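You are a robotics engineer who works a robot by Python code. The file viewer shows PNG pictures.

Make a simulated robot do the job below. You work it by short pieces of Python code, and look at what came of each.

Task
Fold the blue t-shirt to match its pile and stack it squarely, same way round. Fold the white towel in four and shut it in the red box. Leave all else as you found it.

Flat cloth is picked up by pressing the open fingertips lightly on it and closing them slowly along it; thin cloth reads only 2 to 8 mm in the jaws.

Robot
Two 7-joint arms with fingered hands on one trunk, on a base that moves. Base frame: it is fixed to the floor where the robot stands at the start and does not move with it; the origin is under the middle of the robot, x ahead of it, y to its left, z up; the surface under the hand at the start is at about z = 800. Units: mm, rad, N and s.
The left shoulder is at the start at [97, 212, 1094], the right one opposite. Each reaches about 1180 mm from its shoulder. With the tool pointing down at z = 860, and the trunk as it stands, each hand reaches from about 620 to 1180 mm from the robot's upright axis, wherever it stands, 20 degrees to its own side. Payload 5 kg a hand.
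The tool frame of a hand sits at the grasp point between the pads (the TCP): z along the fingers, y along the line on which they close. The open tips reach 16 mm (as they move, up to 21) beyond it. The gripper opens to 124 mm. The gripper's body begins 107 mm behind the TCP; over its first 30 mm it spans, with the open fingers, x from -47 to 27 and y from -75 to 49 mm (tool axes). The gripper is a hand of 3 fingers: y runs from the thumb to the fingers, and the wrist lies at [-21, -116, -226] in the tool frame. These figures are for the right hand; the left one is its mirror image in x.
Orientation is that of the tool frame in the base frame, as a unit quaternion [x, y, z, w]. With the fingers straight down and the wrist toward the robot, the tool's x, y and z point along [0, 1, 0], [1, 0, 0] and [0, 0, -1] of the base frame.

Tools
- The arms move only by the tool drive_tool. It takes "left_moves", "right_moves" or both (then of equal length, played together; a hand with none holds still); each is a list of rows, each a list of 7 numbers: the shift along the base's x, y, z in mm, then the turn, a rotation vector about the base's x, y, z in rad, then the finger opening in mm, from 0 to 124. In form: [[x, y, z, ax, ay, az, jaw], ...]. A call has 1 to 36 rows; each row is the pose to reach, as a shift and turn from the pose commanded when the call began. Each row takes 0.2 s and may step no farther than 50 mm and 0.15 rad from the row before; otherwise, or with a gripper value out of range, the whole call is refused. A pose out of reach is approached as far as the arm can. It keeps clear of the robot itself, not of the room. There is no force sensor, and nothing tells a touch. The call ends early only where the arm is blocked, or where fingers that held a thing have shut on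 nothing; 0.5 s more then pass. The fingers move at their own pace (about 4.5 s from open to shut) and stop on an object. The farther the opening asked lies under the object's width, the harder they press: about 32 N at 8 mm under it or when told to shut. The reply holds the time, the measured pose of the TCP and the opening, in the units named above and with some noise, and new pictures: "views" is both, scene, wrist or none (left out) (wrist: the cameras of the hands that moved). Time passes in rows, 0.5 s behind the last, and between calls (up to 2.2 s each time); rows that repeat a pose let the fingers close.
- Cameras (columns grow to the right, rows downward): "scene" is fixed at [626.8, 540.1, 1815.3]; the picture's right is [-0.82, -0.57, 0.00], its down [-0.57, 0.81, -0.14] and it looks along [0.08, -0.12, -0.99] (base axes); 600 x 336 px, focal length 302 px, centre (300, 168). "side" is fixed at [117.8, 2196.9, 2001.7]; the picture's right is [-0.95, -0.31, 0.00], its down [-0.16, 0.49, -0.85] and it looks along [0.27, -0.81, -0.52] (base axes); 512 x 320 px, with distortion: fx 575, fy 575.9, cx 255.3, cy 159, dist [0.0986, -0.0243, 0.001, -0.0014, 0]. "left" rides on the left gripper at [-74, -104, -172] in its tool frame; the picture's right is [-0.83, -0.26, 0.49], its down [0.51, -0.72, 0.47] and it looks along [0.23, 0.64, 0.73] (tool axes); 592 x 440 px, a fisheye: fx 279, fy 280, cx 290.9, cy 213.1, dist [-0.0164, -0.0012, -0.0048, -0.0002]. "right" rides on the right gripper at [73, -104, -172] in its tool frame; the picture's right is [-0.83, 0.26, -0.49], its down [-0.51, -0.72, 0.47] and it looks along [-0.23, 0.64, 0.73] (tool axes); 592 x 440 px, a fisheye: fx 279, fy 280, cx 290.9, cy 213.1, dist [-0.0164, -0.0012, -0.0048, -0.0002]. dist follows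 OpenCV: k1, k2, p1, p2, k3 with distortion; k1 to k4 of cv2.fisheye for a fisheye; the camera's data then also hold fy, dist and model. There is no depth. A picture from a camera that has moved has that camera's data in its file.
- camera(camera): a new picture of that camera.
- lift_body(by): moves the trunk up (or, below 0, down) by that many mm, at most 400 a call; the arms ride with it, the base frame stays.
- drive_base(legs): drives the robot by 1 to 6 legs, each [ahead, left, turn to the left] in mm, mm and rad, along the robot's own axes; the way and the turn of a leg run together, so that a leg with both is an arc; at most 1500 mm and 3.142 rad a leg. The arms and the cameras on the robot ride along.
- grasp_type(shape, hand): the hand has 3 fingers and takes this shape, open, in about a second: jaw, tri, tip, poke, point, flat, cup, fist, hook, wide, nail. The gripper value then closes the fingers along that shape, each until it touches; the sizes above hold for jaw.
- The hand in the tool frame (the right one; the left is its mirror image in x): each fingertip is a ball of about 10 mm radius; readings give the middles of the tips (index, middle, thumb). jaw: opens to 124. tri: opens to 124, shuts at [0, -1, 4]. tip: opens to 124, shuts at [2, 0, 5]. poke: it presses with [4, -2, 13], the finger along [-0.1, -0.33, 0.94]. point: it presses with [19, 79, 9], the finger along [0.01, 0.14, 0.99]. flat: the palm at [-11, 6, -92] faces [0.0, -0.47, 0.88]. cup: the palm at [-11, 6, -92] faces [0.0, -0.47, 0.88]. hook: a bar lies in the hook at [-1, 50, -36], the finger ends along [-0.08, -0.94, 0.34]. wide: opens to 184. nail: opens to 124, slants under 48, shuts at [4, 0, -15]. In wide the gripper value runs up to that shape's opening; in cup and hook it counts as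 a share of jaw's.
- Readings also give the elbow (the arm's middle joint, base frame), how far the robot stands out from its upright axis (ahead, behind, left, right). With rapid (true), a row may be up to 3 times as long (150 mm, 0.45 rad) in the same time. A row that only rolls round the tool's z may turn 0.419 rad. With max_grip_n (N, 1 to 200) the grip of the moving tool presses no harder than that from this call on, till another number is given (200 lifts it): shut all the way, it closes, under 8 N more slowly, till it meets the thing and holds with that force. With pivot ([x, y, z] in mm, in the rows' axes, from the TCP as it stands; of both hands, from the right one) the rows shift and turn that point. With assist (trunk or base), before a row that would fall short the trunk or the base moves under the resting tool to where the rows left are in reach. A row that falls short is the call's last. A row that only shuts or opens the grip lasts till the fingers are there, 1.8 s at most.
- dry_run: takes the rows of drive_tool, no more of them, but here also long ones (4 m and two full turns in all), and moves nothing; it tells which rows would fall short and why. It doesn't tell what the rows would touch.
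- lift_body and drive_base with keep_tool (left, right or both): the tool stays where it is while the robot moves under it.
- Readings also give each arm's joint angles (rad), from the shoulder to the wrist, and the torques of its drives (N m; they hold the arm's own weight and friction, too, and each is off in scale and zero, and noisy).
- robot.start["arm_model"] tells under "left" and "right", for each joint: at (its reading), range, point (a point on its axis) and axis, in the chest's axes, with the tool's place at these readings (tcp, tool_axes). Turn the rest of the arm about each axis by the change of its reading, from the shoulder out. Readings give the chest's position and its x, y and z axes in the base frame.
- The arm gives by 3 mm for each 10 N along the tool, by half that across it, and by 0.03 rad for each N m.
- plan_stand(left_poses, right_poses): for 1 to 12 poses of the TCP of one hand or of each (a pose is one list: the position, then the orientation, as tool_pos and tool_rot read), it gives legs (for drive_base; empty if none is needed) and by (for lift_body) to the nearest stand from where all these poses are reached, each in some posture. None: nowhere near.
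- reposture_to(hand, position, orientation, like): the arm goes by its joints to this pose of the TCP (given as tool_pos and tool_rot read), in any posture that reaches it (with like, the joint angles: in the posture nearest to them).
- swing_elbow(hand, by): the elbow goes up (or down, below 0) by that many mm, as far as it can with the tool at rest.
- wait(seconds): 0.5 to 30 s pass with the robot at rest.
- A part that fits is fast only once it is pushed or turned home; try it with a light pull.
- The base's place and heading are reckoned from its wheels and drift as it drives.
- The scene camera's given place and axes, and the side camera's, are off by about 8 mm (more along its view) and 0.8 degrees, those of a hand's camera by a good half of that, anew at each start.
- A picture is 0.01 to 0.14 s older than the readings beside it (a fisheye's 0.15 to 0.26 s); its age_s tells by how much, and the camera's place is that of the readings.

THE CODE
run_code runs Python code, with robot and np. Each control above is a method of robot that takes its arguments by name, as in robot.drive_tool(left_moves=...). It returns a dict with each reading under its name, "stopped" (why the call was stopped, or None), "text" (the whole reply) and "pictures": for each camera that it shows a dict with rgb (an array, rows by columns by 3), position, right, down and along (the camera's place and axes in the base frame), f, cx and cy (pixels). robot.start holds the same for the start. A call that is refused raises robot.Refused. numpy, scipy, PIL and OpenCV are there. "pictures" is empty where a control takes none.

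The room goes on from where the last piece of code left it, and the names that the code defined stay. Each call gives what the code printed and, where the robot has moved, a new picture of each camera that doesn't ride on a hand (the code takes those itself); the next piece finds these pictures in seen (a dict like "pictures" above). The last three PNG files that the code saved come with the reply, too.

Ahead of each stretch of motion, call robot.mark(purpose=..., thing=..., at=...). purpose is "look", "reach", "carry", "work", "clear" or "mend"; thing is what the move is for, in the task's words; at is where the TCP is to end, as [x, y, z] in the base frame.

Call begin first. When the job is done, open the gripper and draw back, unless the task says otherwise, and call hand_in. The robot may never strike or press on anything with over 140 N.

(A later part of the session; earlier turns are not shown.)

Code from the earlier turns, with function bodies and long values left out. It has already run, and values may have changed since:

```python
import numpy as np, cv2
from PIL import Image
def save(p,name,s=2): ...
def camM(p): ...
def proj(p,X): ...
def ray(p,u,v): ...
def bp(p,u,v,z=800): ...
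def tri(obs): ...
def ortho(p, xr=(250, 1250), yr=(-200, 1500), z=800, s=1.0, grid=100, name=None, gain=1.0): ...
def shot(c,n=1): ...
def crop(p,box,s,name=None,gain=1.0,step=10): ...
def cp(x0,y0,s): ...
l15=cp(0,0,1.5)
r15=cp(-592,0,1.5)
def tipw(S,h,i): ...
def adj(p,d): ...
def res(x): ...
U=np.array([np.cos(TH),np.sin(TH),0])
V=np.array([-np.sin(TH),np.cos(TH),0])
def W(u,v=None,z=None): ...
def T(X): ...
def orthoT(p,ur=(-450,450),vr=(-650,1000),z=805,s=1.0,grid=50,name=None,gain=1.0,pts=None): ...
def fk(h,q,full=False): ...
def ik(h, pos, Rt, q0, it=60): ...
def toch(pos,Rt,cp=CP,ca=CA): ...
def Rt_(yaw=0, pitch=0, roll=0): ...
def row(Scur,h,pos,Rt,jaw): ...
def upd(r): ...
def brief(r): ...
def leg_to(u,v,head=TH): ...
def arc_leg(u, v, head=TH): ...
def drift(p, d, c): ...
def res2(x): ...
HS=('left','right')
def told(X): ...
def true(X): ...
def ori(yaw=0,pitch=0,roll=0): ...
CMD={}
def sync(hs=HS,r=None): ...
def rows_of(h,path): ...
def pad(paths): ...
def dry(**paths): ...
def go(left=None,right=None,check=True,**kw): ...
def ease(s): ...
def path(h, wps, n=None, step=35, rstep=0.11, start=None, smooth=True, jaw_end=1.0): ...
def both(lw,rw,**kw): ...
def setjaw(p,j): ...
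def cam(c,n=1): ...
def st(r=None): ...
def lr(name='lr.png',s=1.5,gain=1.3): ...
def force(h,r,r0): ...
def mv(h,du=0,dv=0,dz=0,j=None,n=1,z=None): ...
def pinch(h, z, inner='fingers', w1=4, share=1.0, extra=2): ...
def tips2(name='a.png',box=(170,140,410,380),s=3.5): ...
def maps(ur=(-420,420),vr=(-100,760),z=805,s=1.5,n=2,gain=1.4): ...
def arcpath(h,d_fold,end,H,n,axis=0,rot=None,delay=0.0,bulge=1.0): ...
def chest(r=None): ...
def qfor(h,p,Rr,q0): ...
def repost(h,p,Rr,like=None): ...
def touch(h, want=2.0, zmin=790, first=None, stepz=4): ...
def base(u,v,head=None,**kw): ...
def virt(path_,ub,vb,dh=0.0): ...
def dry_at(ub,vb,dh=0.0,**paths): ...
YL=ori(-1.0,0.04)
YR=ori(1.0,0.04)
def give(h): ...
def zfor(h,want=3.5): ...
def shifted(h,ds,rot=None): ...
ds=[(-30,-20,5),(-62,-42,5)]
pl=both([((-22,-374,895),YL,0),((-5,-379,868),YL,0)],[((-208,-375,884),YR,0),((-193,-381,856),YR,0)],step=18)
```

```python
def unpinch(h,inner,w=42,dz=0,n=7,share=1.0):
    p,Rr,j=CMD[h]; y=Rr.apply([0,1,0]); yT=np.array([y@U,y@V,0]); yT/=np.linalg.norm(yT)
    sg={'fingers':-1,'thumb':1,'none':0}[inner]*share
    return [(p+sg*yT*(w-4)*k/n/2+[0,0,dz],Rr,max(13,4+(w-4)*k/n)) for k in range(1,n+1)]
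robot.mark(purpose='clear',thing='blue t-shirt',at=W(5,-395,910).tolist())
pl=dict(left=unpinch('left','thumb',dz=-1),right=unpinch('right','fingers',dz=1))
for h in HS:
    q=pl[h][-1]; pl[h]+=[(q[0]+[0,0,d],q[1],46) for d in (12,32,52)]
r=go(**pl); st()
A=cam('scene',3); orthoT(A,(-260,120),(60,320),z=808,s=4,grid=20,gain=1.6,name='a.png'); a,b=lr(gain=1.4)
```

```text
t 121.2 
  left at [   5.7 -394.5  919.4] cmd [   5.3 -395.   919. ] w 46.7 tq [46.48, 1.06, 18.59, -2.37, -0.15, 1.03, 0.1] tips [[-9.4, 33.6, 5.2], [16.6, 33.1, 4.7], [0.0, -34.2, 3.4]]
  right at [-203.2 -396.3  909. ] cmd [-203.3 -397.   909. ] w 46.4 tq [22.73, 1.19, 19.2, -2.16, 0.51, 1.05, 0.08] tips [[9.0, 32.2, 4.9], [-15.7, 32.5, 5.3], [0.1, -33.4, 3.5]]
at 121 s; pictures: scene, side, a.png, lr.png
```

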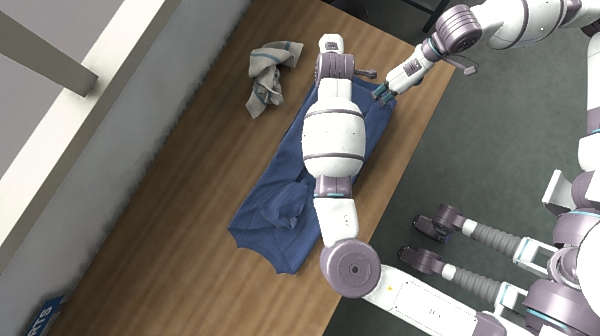

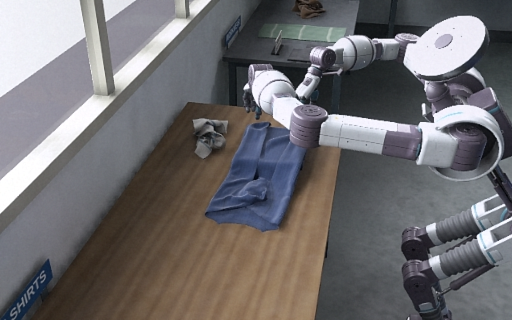

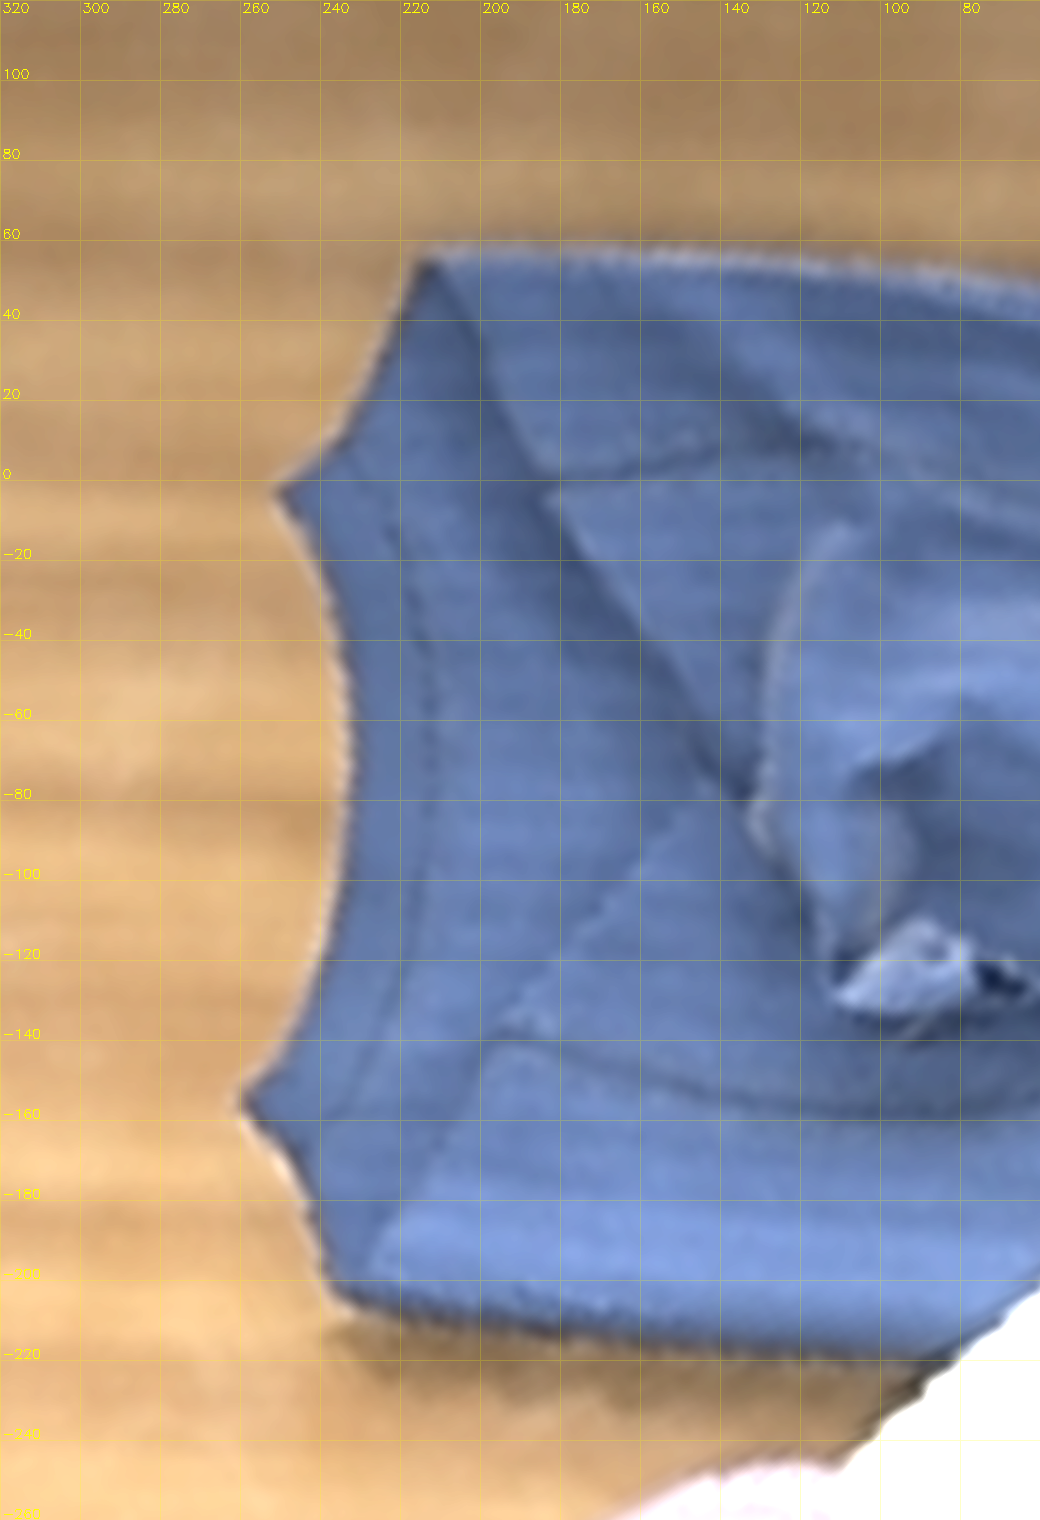

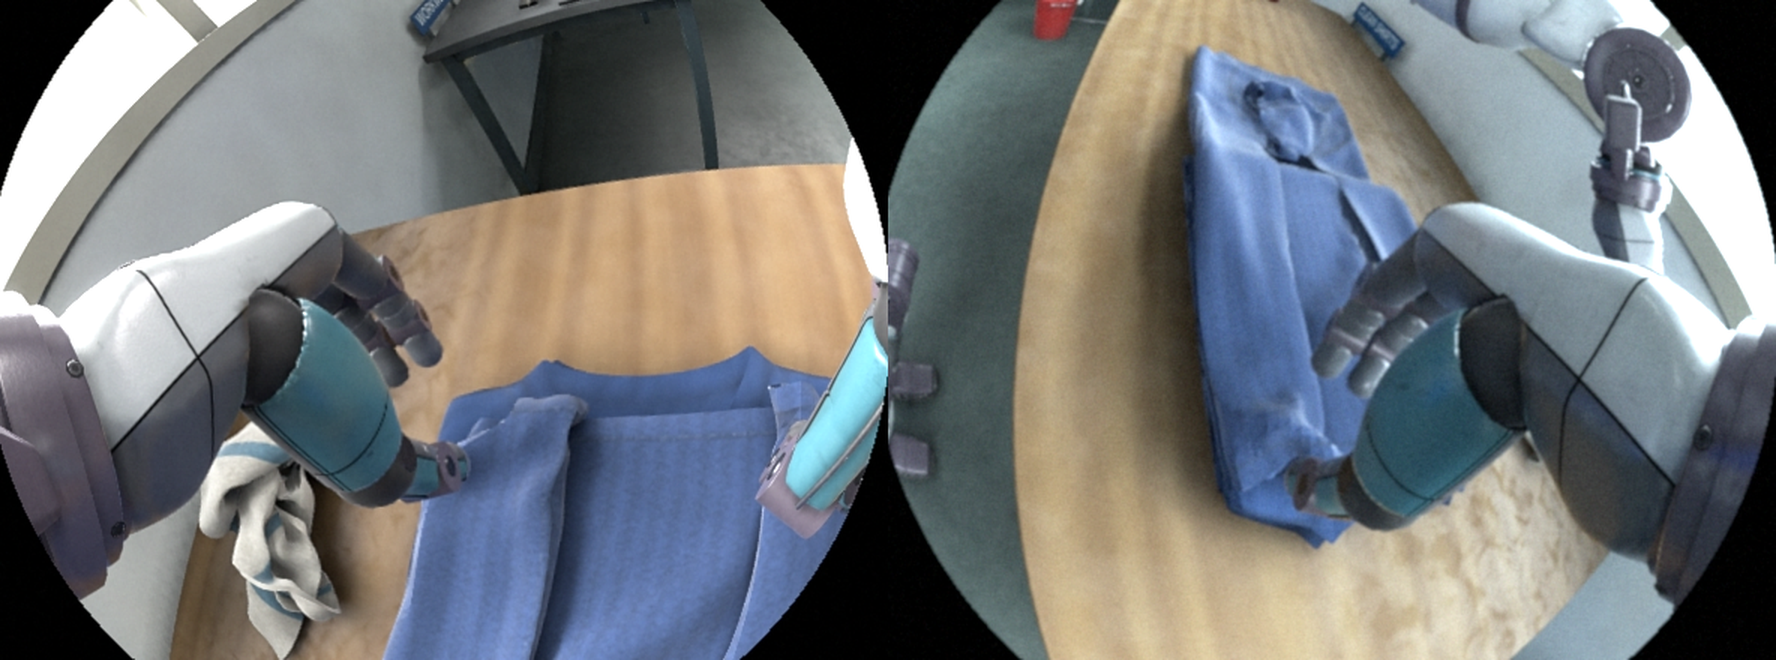

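```python
SL=ori(-0.4,0.09); SR=ori(0.25,0.01)
reach=both([((15,-100,935),ori(-0.8,0.05),42),((19,205,900),SL,42),((19,205,858),SL,42)],[((-190,-100,925),ori(0.7,0.03),42),((-169,226,890),SR,42),((-169,226,848),SR,42)],step=40)
print(dry(**reach))
def foldpaths(yl,yr,roll):
    L=[((2,212,826),SL,0),((-8,60,985),ori(-0.4,0.05),0),((-20,-97,1160),ori(-0.35,0,roll*0.3),0),((-20,-260,1020),ori((yl-0.35)/2,0,roll*0.7),0),((-20,-405,890),ori(yl,0,roll),0)]
    Rr=[((-151,230,815),SR,0),((-161,72,978),ori(0.25,0),0),((-173,-97,1153),ori(0.25,0,roll*0.3),0),((-173,-262,1012),ori((yr+0.25)/2,0,roll*0.7),0),((-173,-408,880),ori(yr,0,roll),0)]
    return L,Rr
for yl,yr,roll in [(0,0,0.5),(-0.2,0.2,0.5),(-0.3,0.25,0.3),(-0.3,0.25,0)]:
    L,Rr=foldpaths(yl,yr,roll)
    print(yl,yr,roll,dry(left=reach['left'][3::4]+L,right=reach['right'][3::4]+Rr))
```

```text
True
0 0 0.5 True
-0.2 0.2 0.5 True
-0.3 0.25 0.3 True
-0.3 0.25 0 True
at 121 s; pictures: scene, side
```

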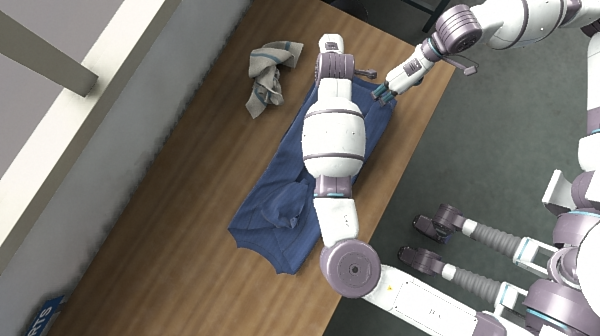

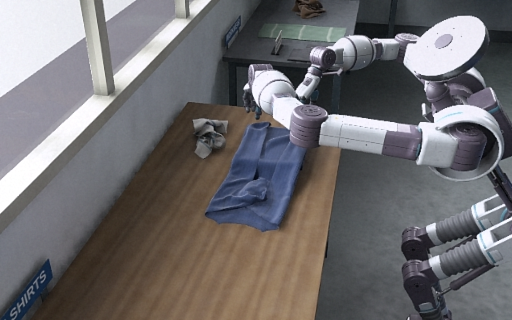

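```python
robot.mark(purpose='reach',thing='blue t-shirt',at=W(19,205,824).tolist())
r=go(**reach); st()
a=cam('left',2);b=cam('right',2)
i1=orthoT(a,(-100,100),(120,300),z=811,s=4,grid=20,gain=1.5,pts=[T(true(tipw(r,'left',i))) for i in range(3)]);i2=orthoT(b,(-260,-60),(120,300),z=803,s=4,grid=20,gain=1.5,pts=[T(true(tipw(r,'right',i))) for i in range(3)])
Image.fromarray(np.hstack([i1,i2])).save('a.png'); lr()
```

```text
t 126.4 
  left at [ 18.4 205.5 857.9] cmd [ 19. 205. 858.] w 43.3 tq [35.31, -1.15, 21.75, -1.53, -0.03, 1.34, 0.05] tips [[-8.7, 29.9, 4.9], [15.8, 31.2, 5.7], [0.6, -31.6, 3.0]]
  right at [-168.3  226.   847.9] cmd [-169.  226.  848.] w 43.7 tq [38.26, -0.75, 20.14, -1.07, -1.14, 0.21, 0.02] tips [[9.0, 31.4, 5.1], [-14.6, 30.9, 4.9], [-0.3, -32.4, 3.6]]
at 126 s; pictures: scene, side, a.png, lr.png
```

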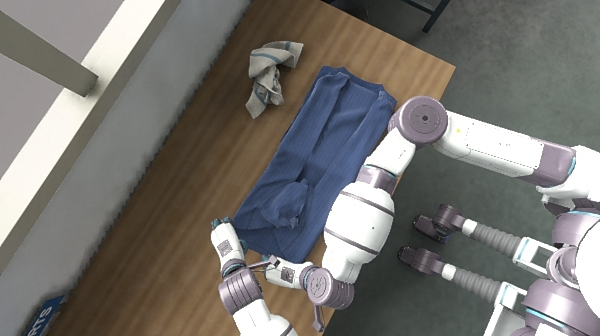

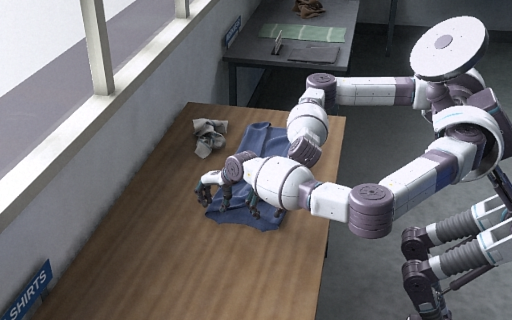

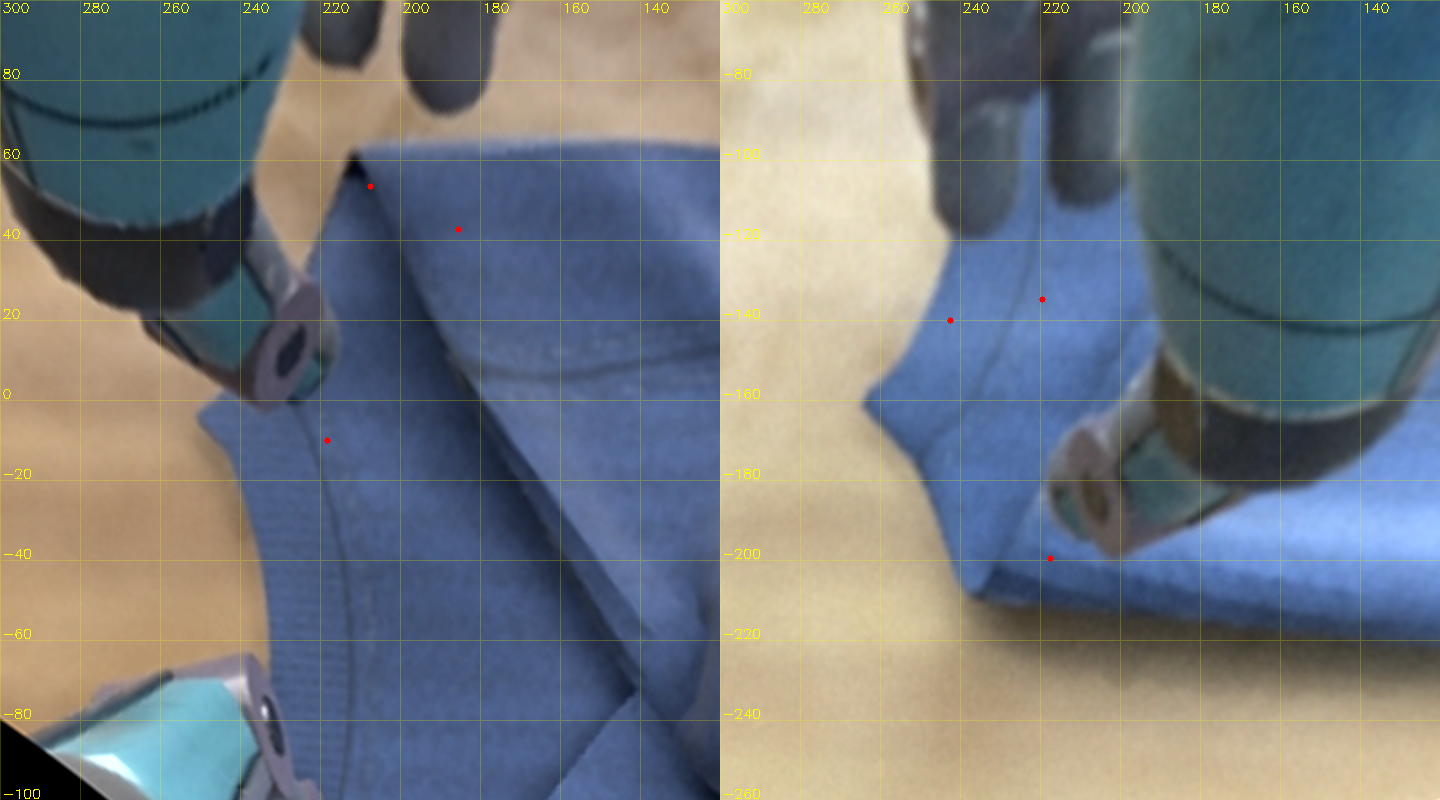

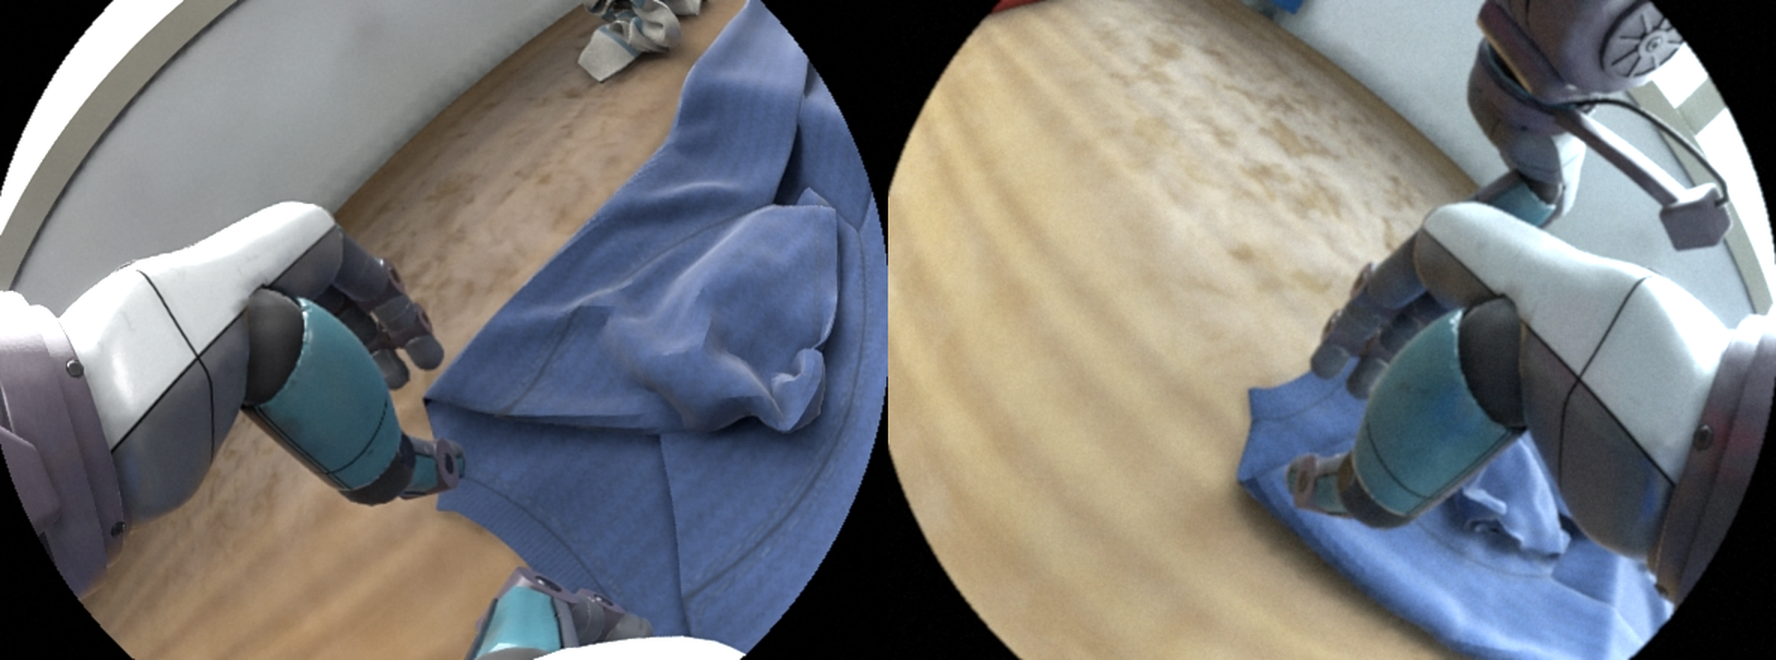

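```python
SL=ori(-0.2,0.09); SR=ori(0.15,0.01)
pl=both([((20,200,838),SL,42),((20,200,822),SL,42)],[((-171,222,828),SR,42),((-171,222,812.5),SR,42)],n=5)
r=go(**pl); st(); print({h:give(h) for h in HS})
if min(give(h) for h in HS)>1.0:
    r=go(left=pinch('left',zfor('left',3.8),'thumb',share=0.7),right=pinch('right',zfor('right',3.8),'fingers',share=0.7)); st()
a,b=tips2(box=(170,170,440,440),s=3.2)
```

```text
t 127.9 
  left at [ 19.3 199.8 827.7] cmd [ 20. 200. 822.] w 43.7 tq [28.47, -1.06, 15.76, -1.55, -0.37, 0.28, 0.14] tips [[-9.0, 31.4, 5.2], [16.4, 29.8, 4.9], [1.2, -31.8, 3.0]]
  right at [-171.4  222.7  816.7] cmd [-171.   222.   812.5] w 41.8 tq [33.95, -0.92, 15.29, -0.57, -0.38, -0.12, -0.14] tips [[9.0, 31.4, 5.1], [-14.6, 30.9, 4.9], [0.5, -31.4, 3.8]]
{'left': np.float64(5.7000000000000455), 'right': np.float64(4.2000000000000455)}
t 130.9 
  left at [  6.6 202.9 825.9] cmd [  7.  202.6 823.9] w 2.7 tq [31.65, -0.37, 19.36, -0.41, -0.22, 0.61, 0.24] tips [[-8.7, 13.9, 4.8], [15.7, 3.6, 0.6], [-0.7, -0.9, -0.3]]
  right at [-157.8  224.7  814.6] cmd [-157.8  224.   812.9] w 8.7 tq [37.39, -1.53, 18.21, -0.99, -0.87, -0.18, -0.03] tips [[4.5, 14.8, 5.5], [-16.2, 12.7, 4.0], [0.1, -5.0, 0.3]]
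at 131 s; pictures: scene, side, a.png
```

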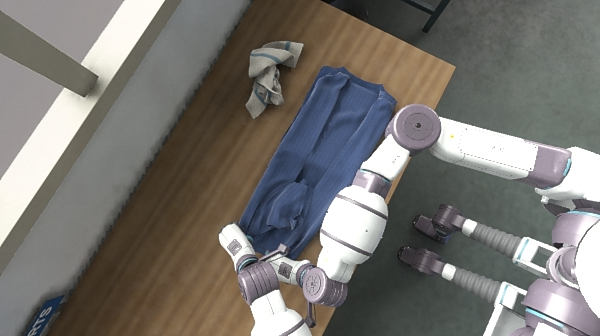

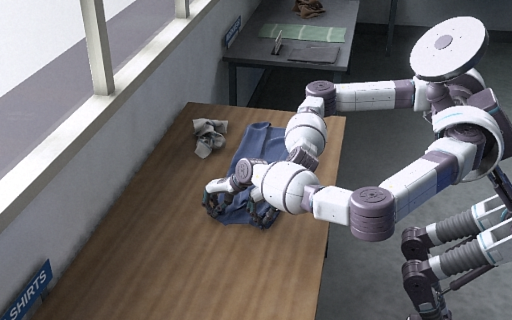

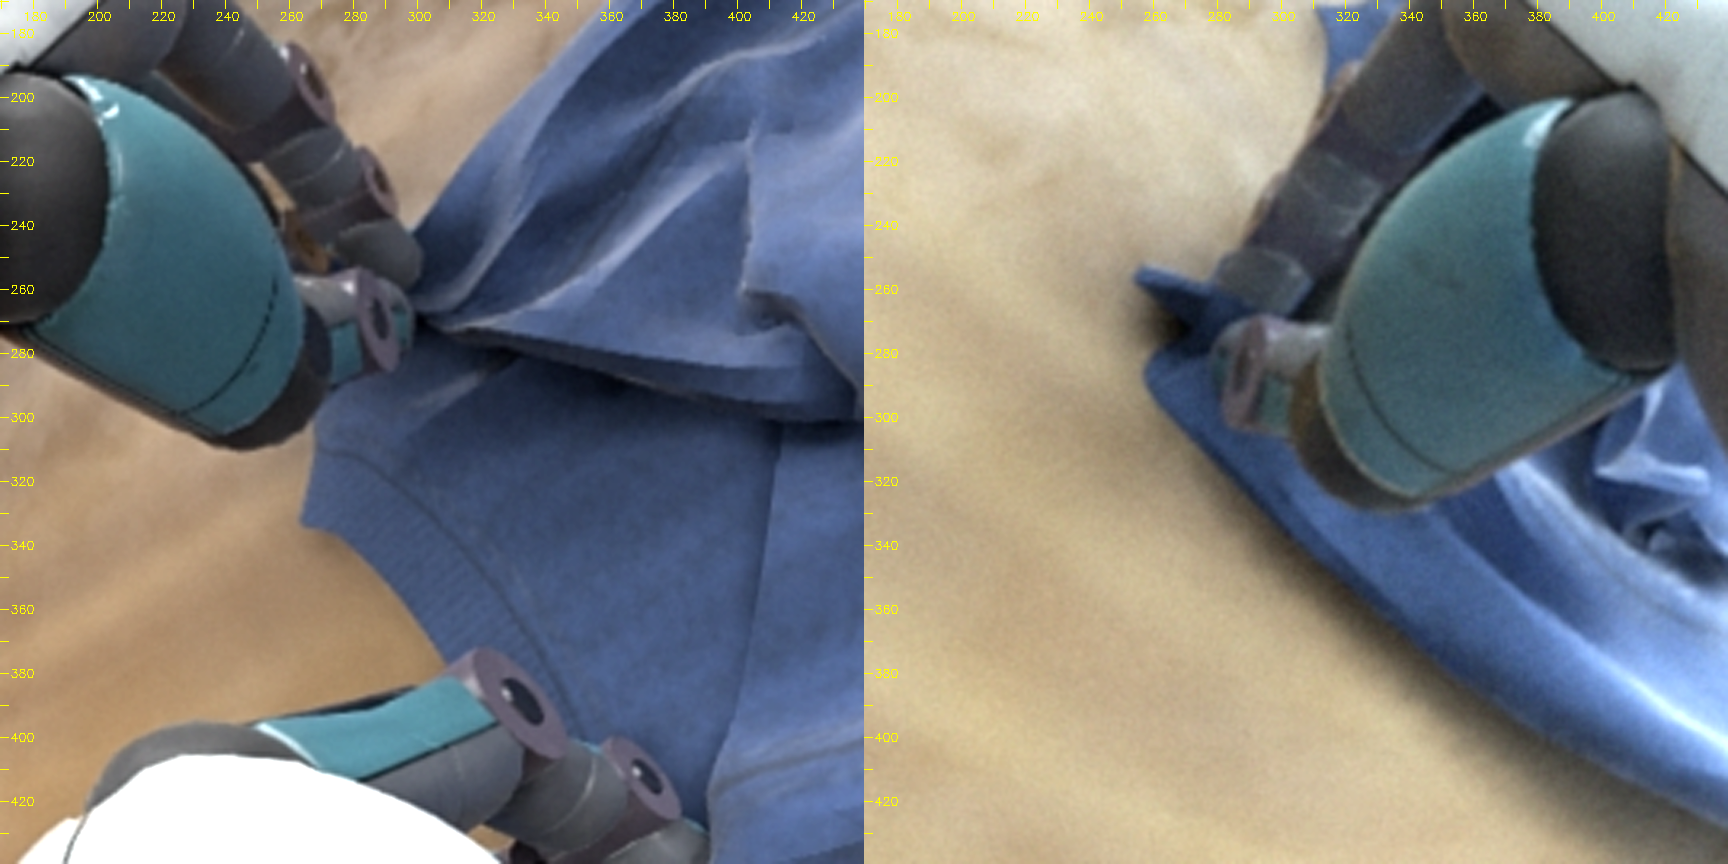

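```python
robot.mark(purpose='work',thing='blue t-shirt',at=W(-15,-405,890).tolist())
pl=both([((5,185,850),SL,0),((1,135,905),SL,0)],[((-160,205,840),SR,0),((-164,152,897),SR,0)],step=24)
r=go(**pl); st(); a,b=lr(gain=1.4)
B=cam('side',2); crop(B,(170,100,340,250),6,'a.png',1.4)
```

```text
STOPPED stopped in row 6 (left hand): the held thing left the tool; the commanded pose is now the measured one
t: 133.3
left_tool_pos: [743.6, 659.6, 895.7]
left_tool_rot: [0.735, 0.676, 0.029, 0.034]
left_gripper_width: 0.8
left_shape: jaw
left_fingertips: [[-10.7, 2.5, 3.9], [17.3, 4.9, 3.0], [0.9, 7.1, -5.8]]
left_joint angles: [2.295, 1.009, -1.676, 1.775, 1.171, -0.937, 0.71]
left_joint torques: [34.29, -1.57, 21.1, -2.11, -0.51, 1.14, 0.26]
left_elbow: [233.8, 926.0, 1121.0]
right_tool_pos: [578.7, 656.4, 886.8]
right_tool_rot: [0.604, 0.797, 0.005, 0.002]
right_gripper_width: 8.4
right_shape: jaw
right_fingertips: [[4.5, 14.8, 5.5], [-16.2, 12.7, 4.0], [0.1, -5.0, 0.3]]
right_joint angles: [2.18
t 133.3 stopped in row 6 (left hand): the held thing left the tool; the commanded pose is now the measured one
  left at [  1.7 144.7 895.7] cmd [  1.7 144.7 895.7] w 0.8 tq [34.29, -1.57, 21.1, -2.11, -0.51, 1.14, 0.26] tips [[-10.7, 2.5, 3.9], [17.3, 4.9, 3.0], [0.9, 7.1, -5.8]]
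  right at [-162.4  161.5  886.8] cmd [-162.4  161.5  886.8] w 8.4 tq [39.75, -0.33, 20.11, -1.58, -1.14, -0.03, -0.03] tips [[4.5, 14.8, 5.5], [-16.2, 12.7, 4.0], [0.1, -5.0, 0.3]]
at 133 s; pictures: scene, side, lr.png, a.png
```

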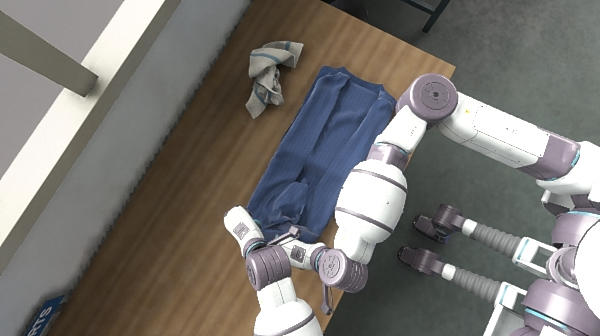

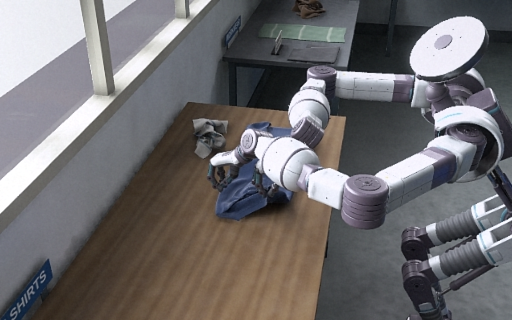

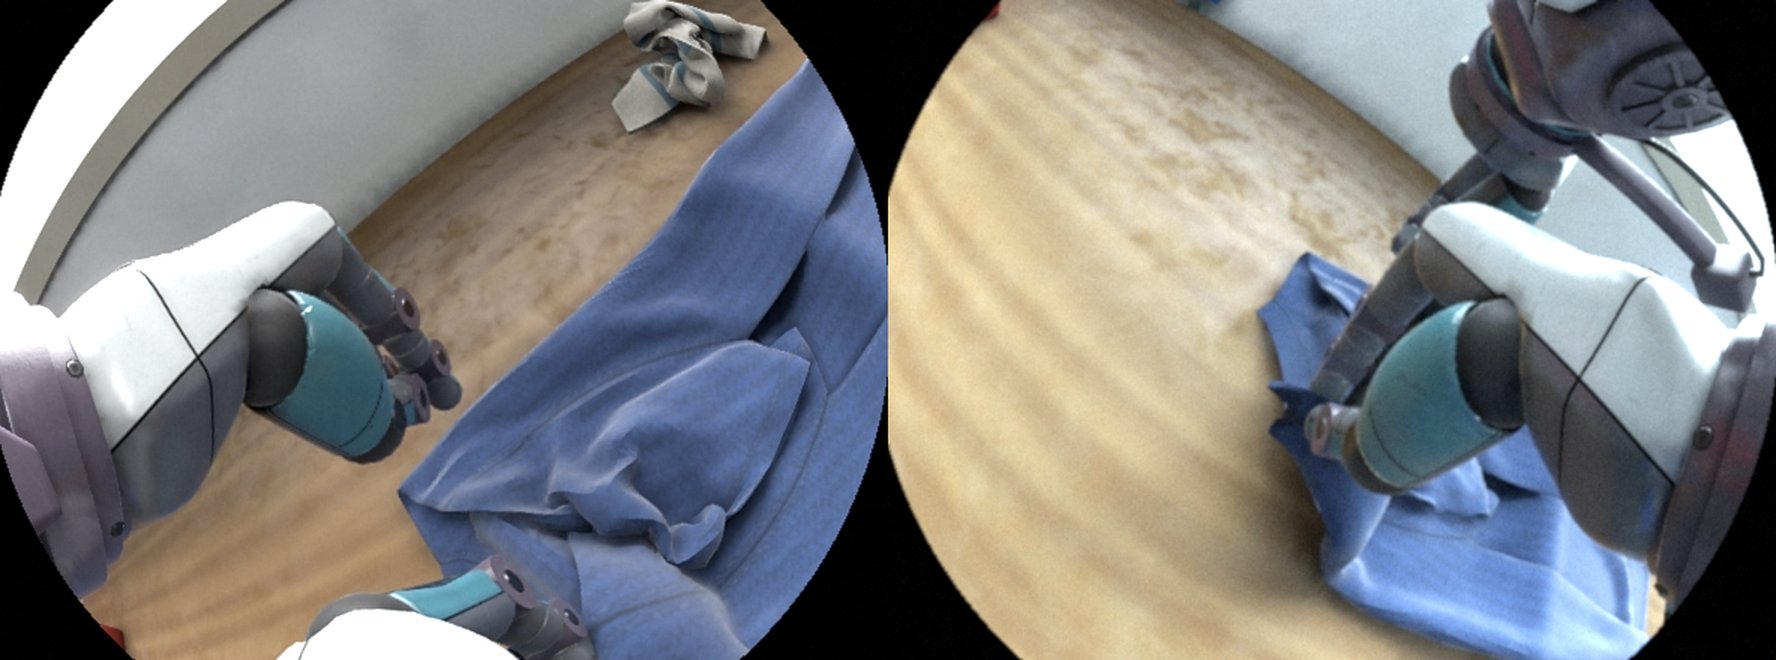

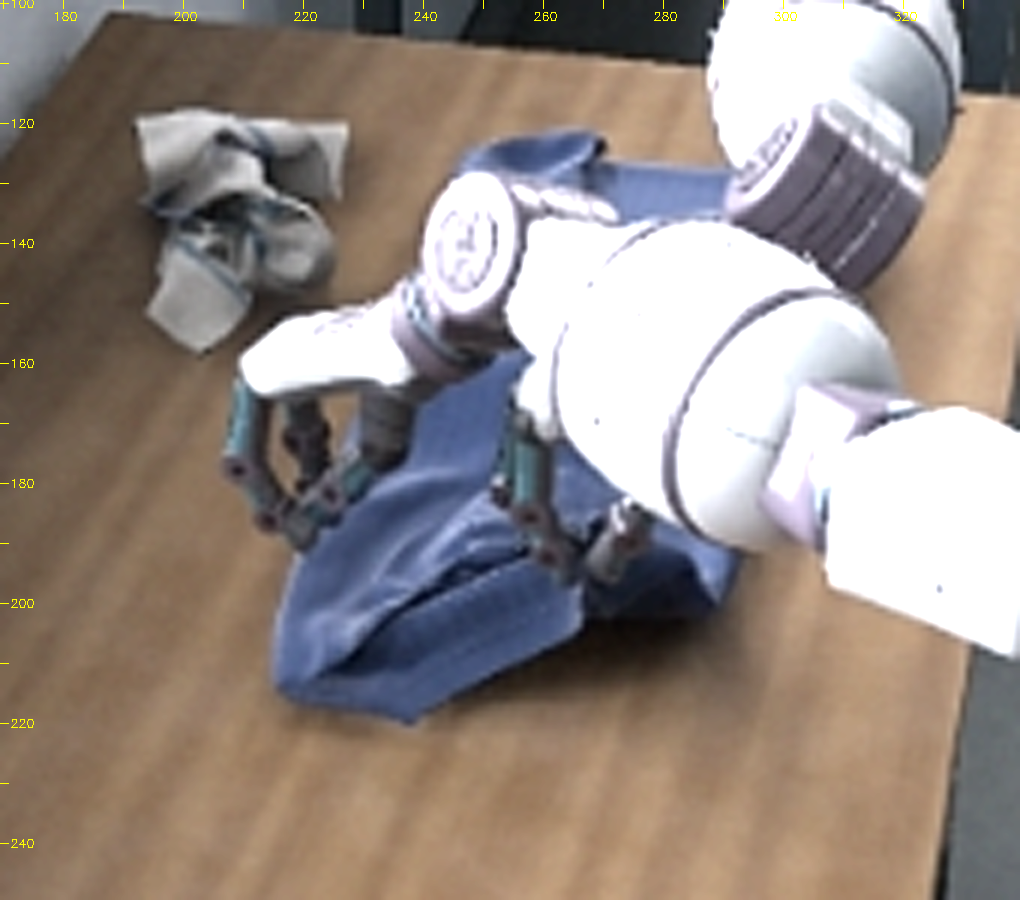

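```python
CMD['right']=(CMD['right'][0],CMD['right'][1],0)
a=cam('left',2);b=cam('right',2)
i1=orthoT(a,(-120,100),(60,280),z=815,s=4,grid=20,gain=1.6);i2=orthoT(B,(-120,100),(60,280),z=810,s=4,grid=20,gain=1.6)
Image.fromarray(np.hstack([i1,i2])).save('a.png')
X,e=tri([(a,*l15(398,490)),(B,*cp(170,100,6)(275,688)),(b,*r15(1308,252))]); print(T(X),e)
X,e=tri([(B,*cp(170,100,6)(412,726)),(b,*r15(1256,313))]); print(T(X),e)
```

```text
[ 14.85878986 219.25885547 815.78831267] [2.4668335864102295, 2.8892551625911898, 4.9206440093784485]
[-68.44056975 223.02198167 805.03385807] [3.7611566377491368, 3.7611566377492265]
at 133 s; pictures: a.png
```

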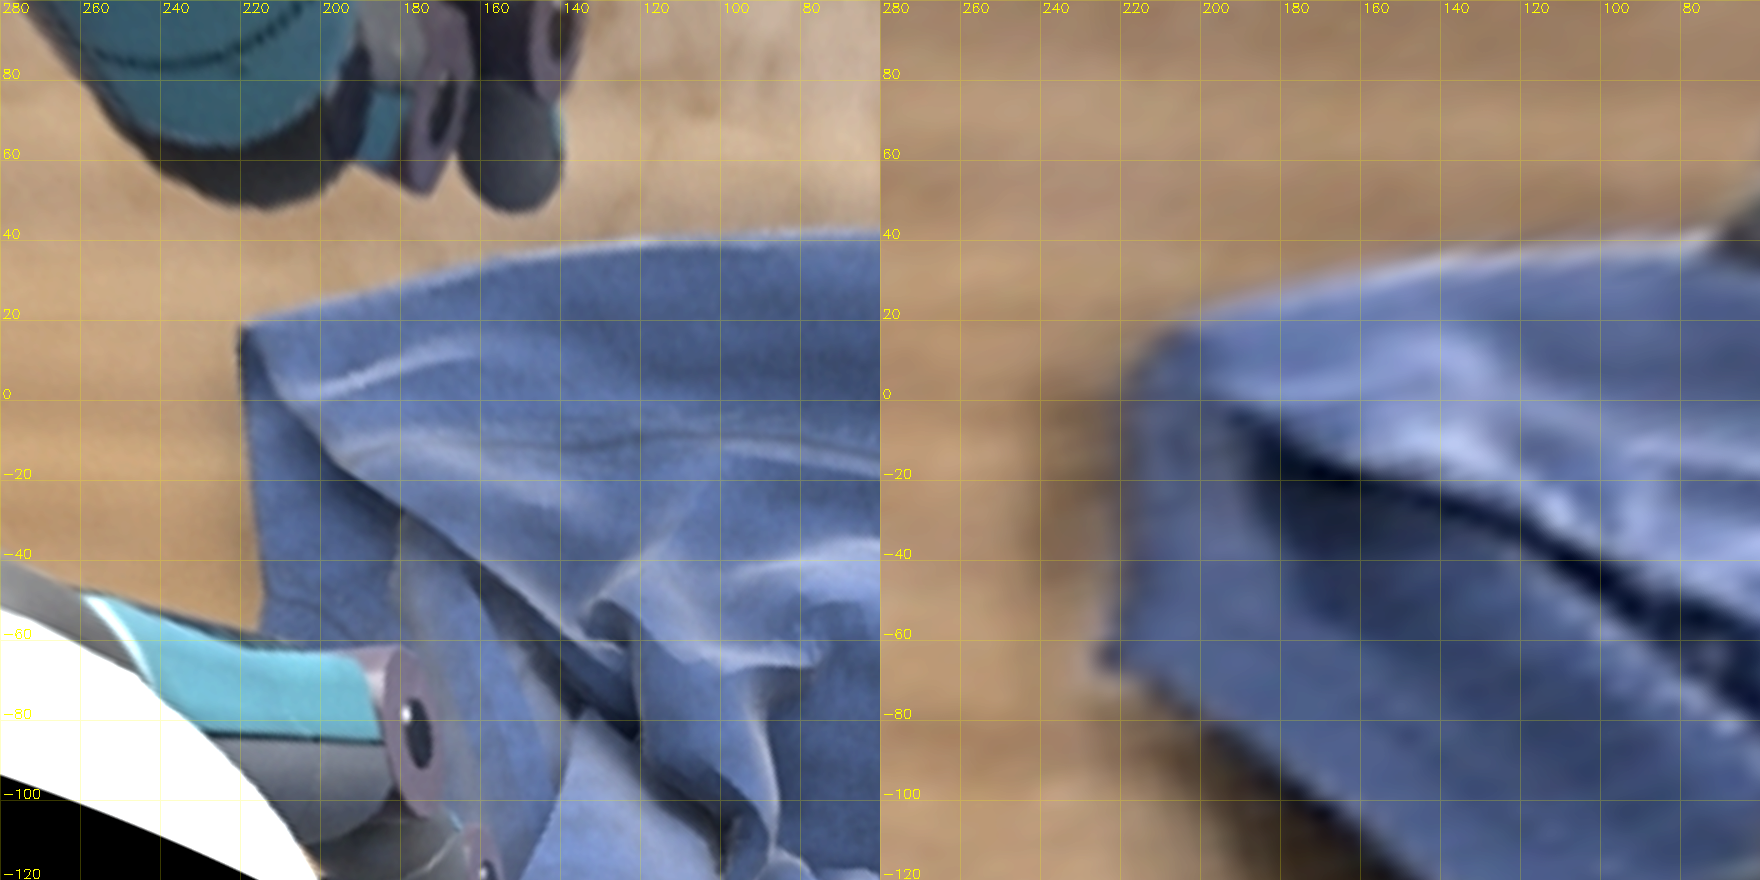

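```python
SL=ori(-0.1,0.12)
robot.mark(purpose='mend',thing='blue t-shirt',at=W(0,190,826).tolist())
pl=both([((2,180,885),SL,48),((2,190,858),SL,48)],[((-162,200,850),SR,0),((-163,220,826),SR,0)],n=8)
pl['left']=setjaw(pl['left'],48)
r=go(**pl); st()
a=cam('left',2)
orthoT(a,(-120,100),(60,280),z=815,s=4,grid=20,gain=1.6,name='a.png',pts=[T(true(tipw(r,'left',i))) for i in range(3)]); lr()
```

```text
t 135.6 
  left at [  1.7 189.4 857.9] cmd [  2. 190. 858.] w 48.3 tq [33.29, -2.04, 21.67, -1.55, -0.83, 1.07, 0.35] tips [[-7.4, 33.3, 5.4], [15.1, 34.2, 4.2], [-0.5, -34.2, 3.8]]
  right at [-163.8  219.4  826.3] cmd [-163.  220.  826.] w 8.4 tq [39.3, -1.28, 19.93, -0.35, -1.28, 0.15, 0.13] tips [[4.5, 14.8, 5.5], [-16.2, 12.7, 4.0], [0.1, -5.0, 0.3]]
at 136 s; pictures: scene, side, a.png, lr.png
```

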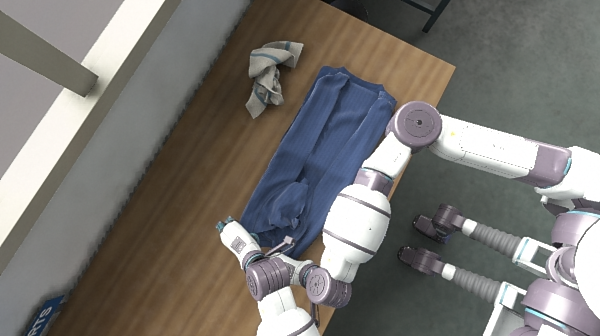

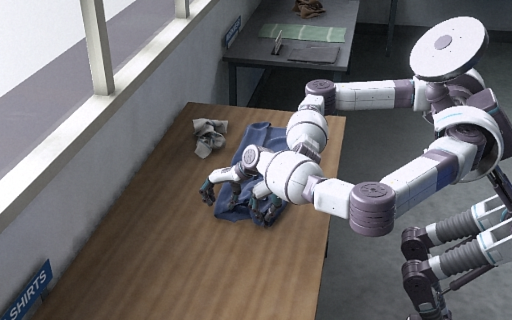

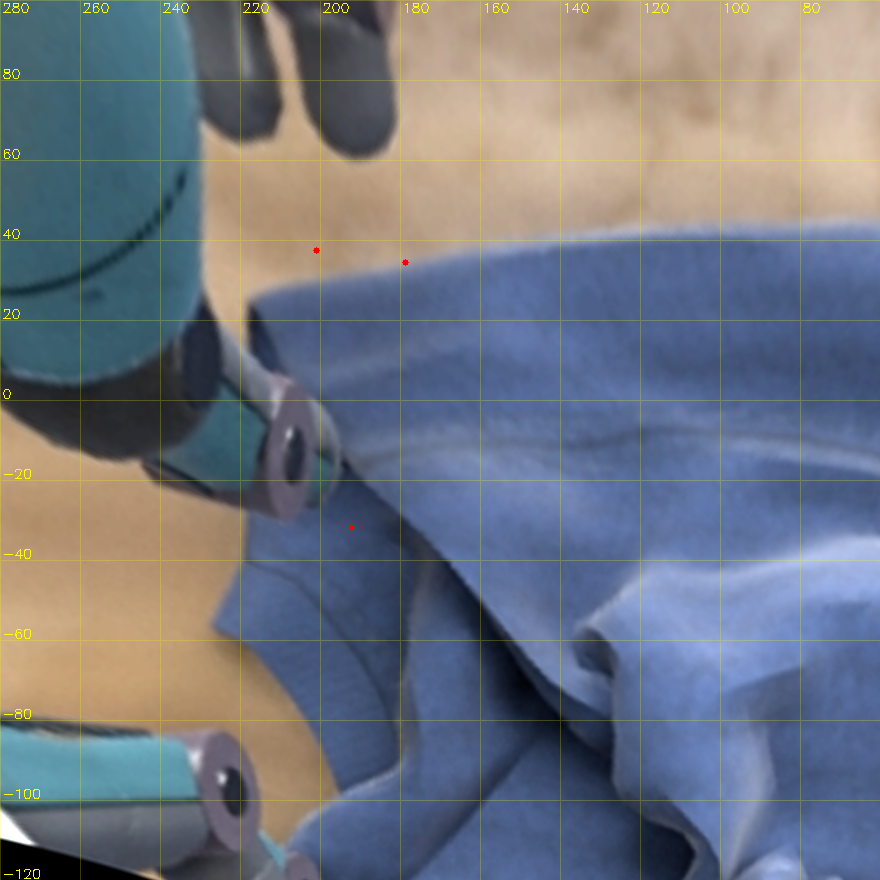

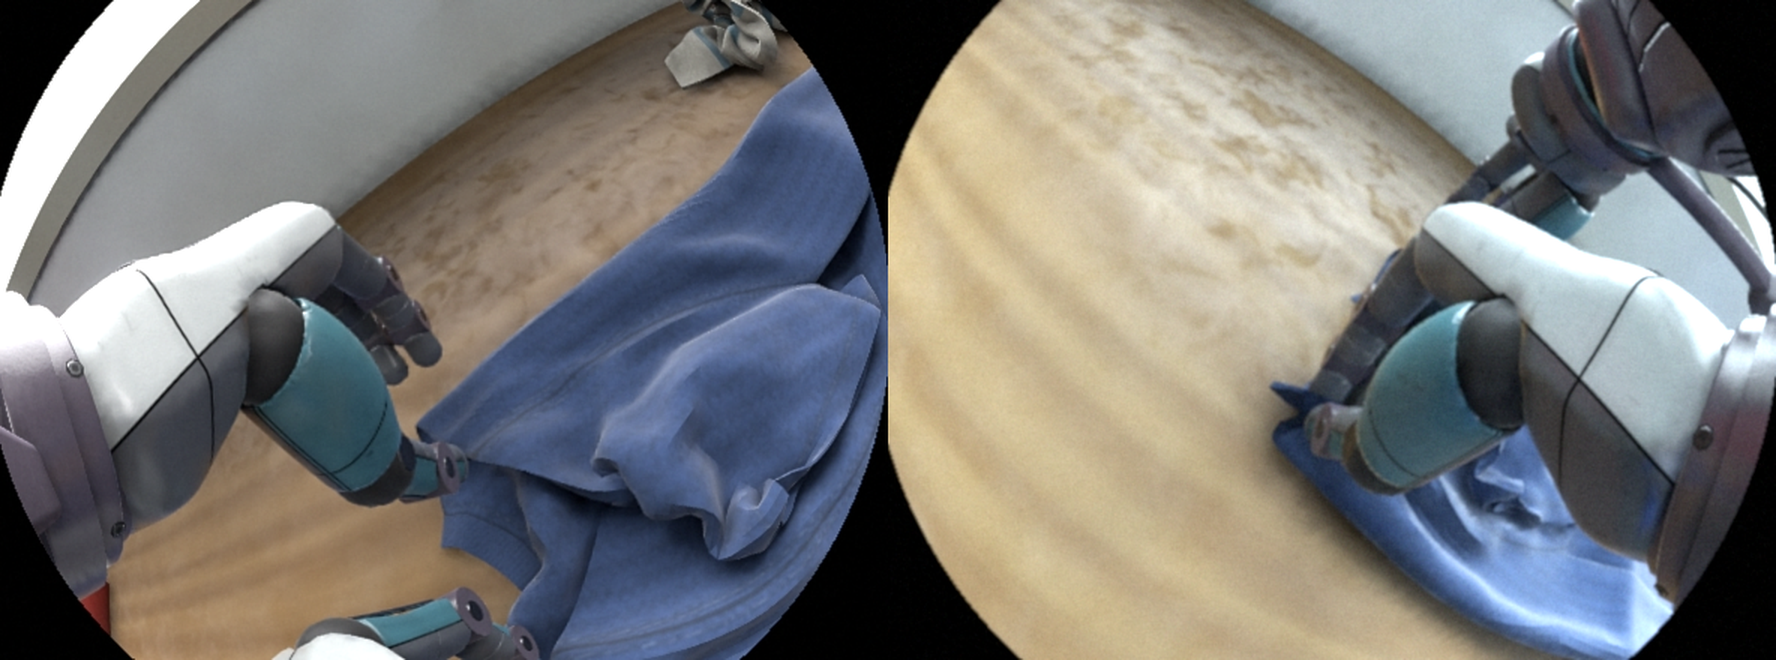

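```python
r=go(left=path('left',[((-8,186,840),SL,48),((-8,186,823),SL,48)],n=4)); st(); print(give('left'),[T(true(tipw(r,'left',i))).round(1).tolist() for i in range(3)])
a=cam('left');i1=crop(a,(190,170,420,400),3.6,gain=1.6)
if give('left')>1:
    r=go(left=pinch('left',zfor('left',4.5),'none')); st()
a=cam('left');i2=crop(a,(190,170,420,400),3.6,gain=1.6); Image.fromarray(np.hstack([i1,i2])).save('a.png')
```

```text
t 138.6 
  left at [ -8.5 184.6 828.8] cmd [ -8. 186. 823.] w 48.3 tq [28.07, -8.82, 12.09, -5.09, -0.38, 0.26, 0.07] tips [[-7.4, 33.3, 5.4], [15.1, 34.2, 4.2], [0.5, -34.1, 3.4]]
  right at [-164.   219.3  826.7] cmd [-163.  220.  826.] w 8.4 tq [39.23, -1.89, 19.76, -0.94, -1.15, 0.03, 0.02] tips [[4.5, 14.8, 5.5], [-16.2, 12.7, 4.0], [0.1, -5.0, 0.3]]
5.7999999999999545 [[24.3, 173.9, 827.2], [27.3, 196.2, 828.5], [-41.7, 188.4, 821.6]]
t 142.8 
  left at [ -7.9 184.8 825.5] cmd [ -8.  186.  824.3] w 6.5 tq [31.97, -10.56, 16.26, -3.62, -0.46, 0.35, 0.17] tips [[-5.9, 14.1, 4.5], [15.4, 11.2, 3.4], [-0.2, -6.9, 1.3]]
  right at [-163.4  219.2  826.4] cmd [-163.  220.  826.] w 8.4 tq [39.25, -1.81, 19.64, -0.57, -1.19, 0.05, 0.09] tips [[4.5, 14.8, 5.5], [-16.2, 12.7, 4.0], [0.1, -5.0, 0.3]]
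at 143 s; pictures: scene, side, a.png
```

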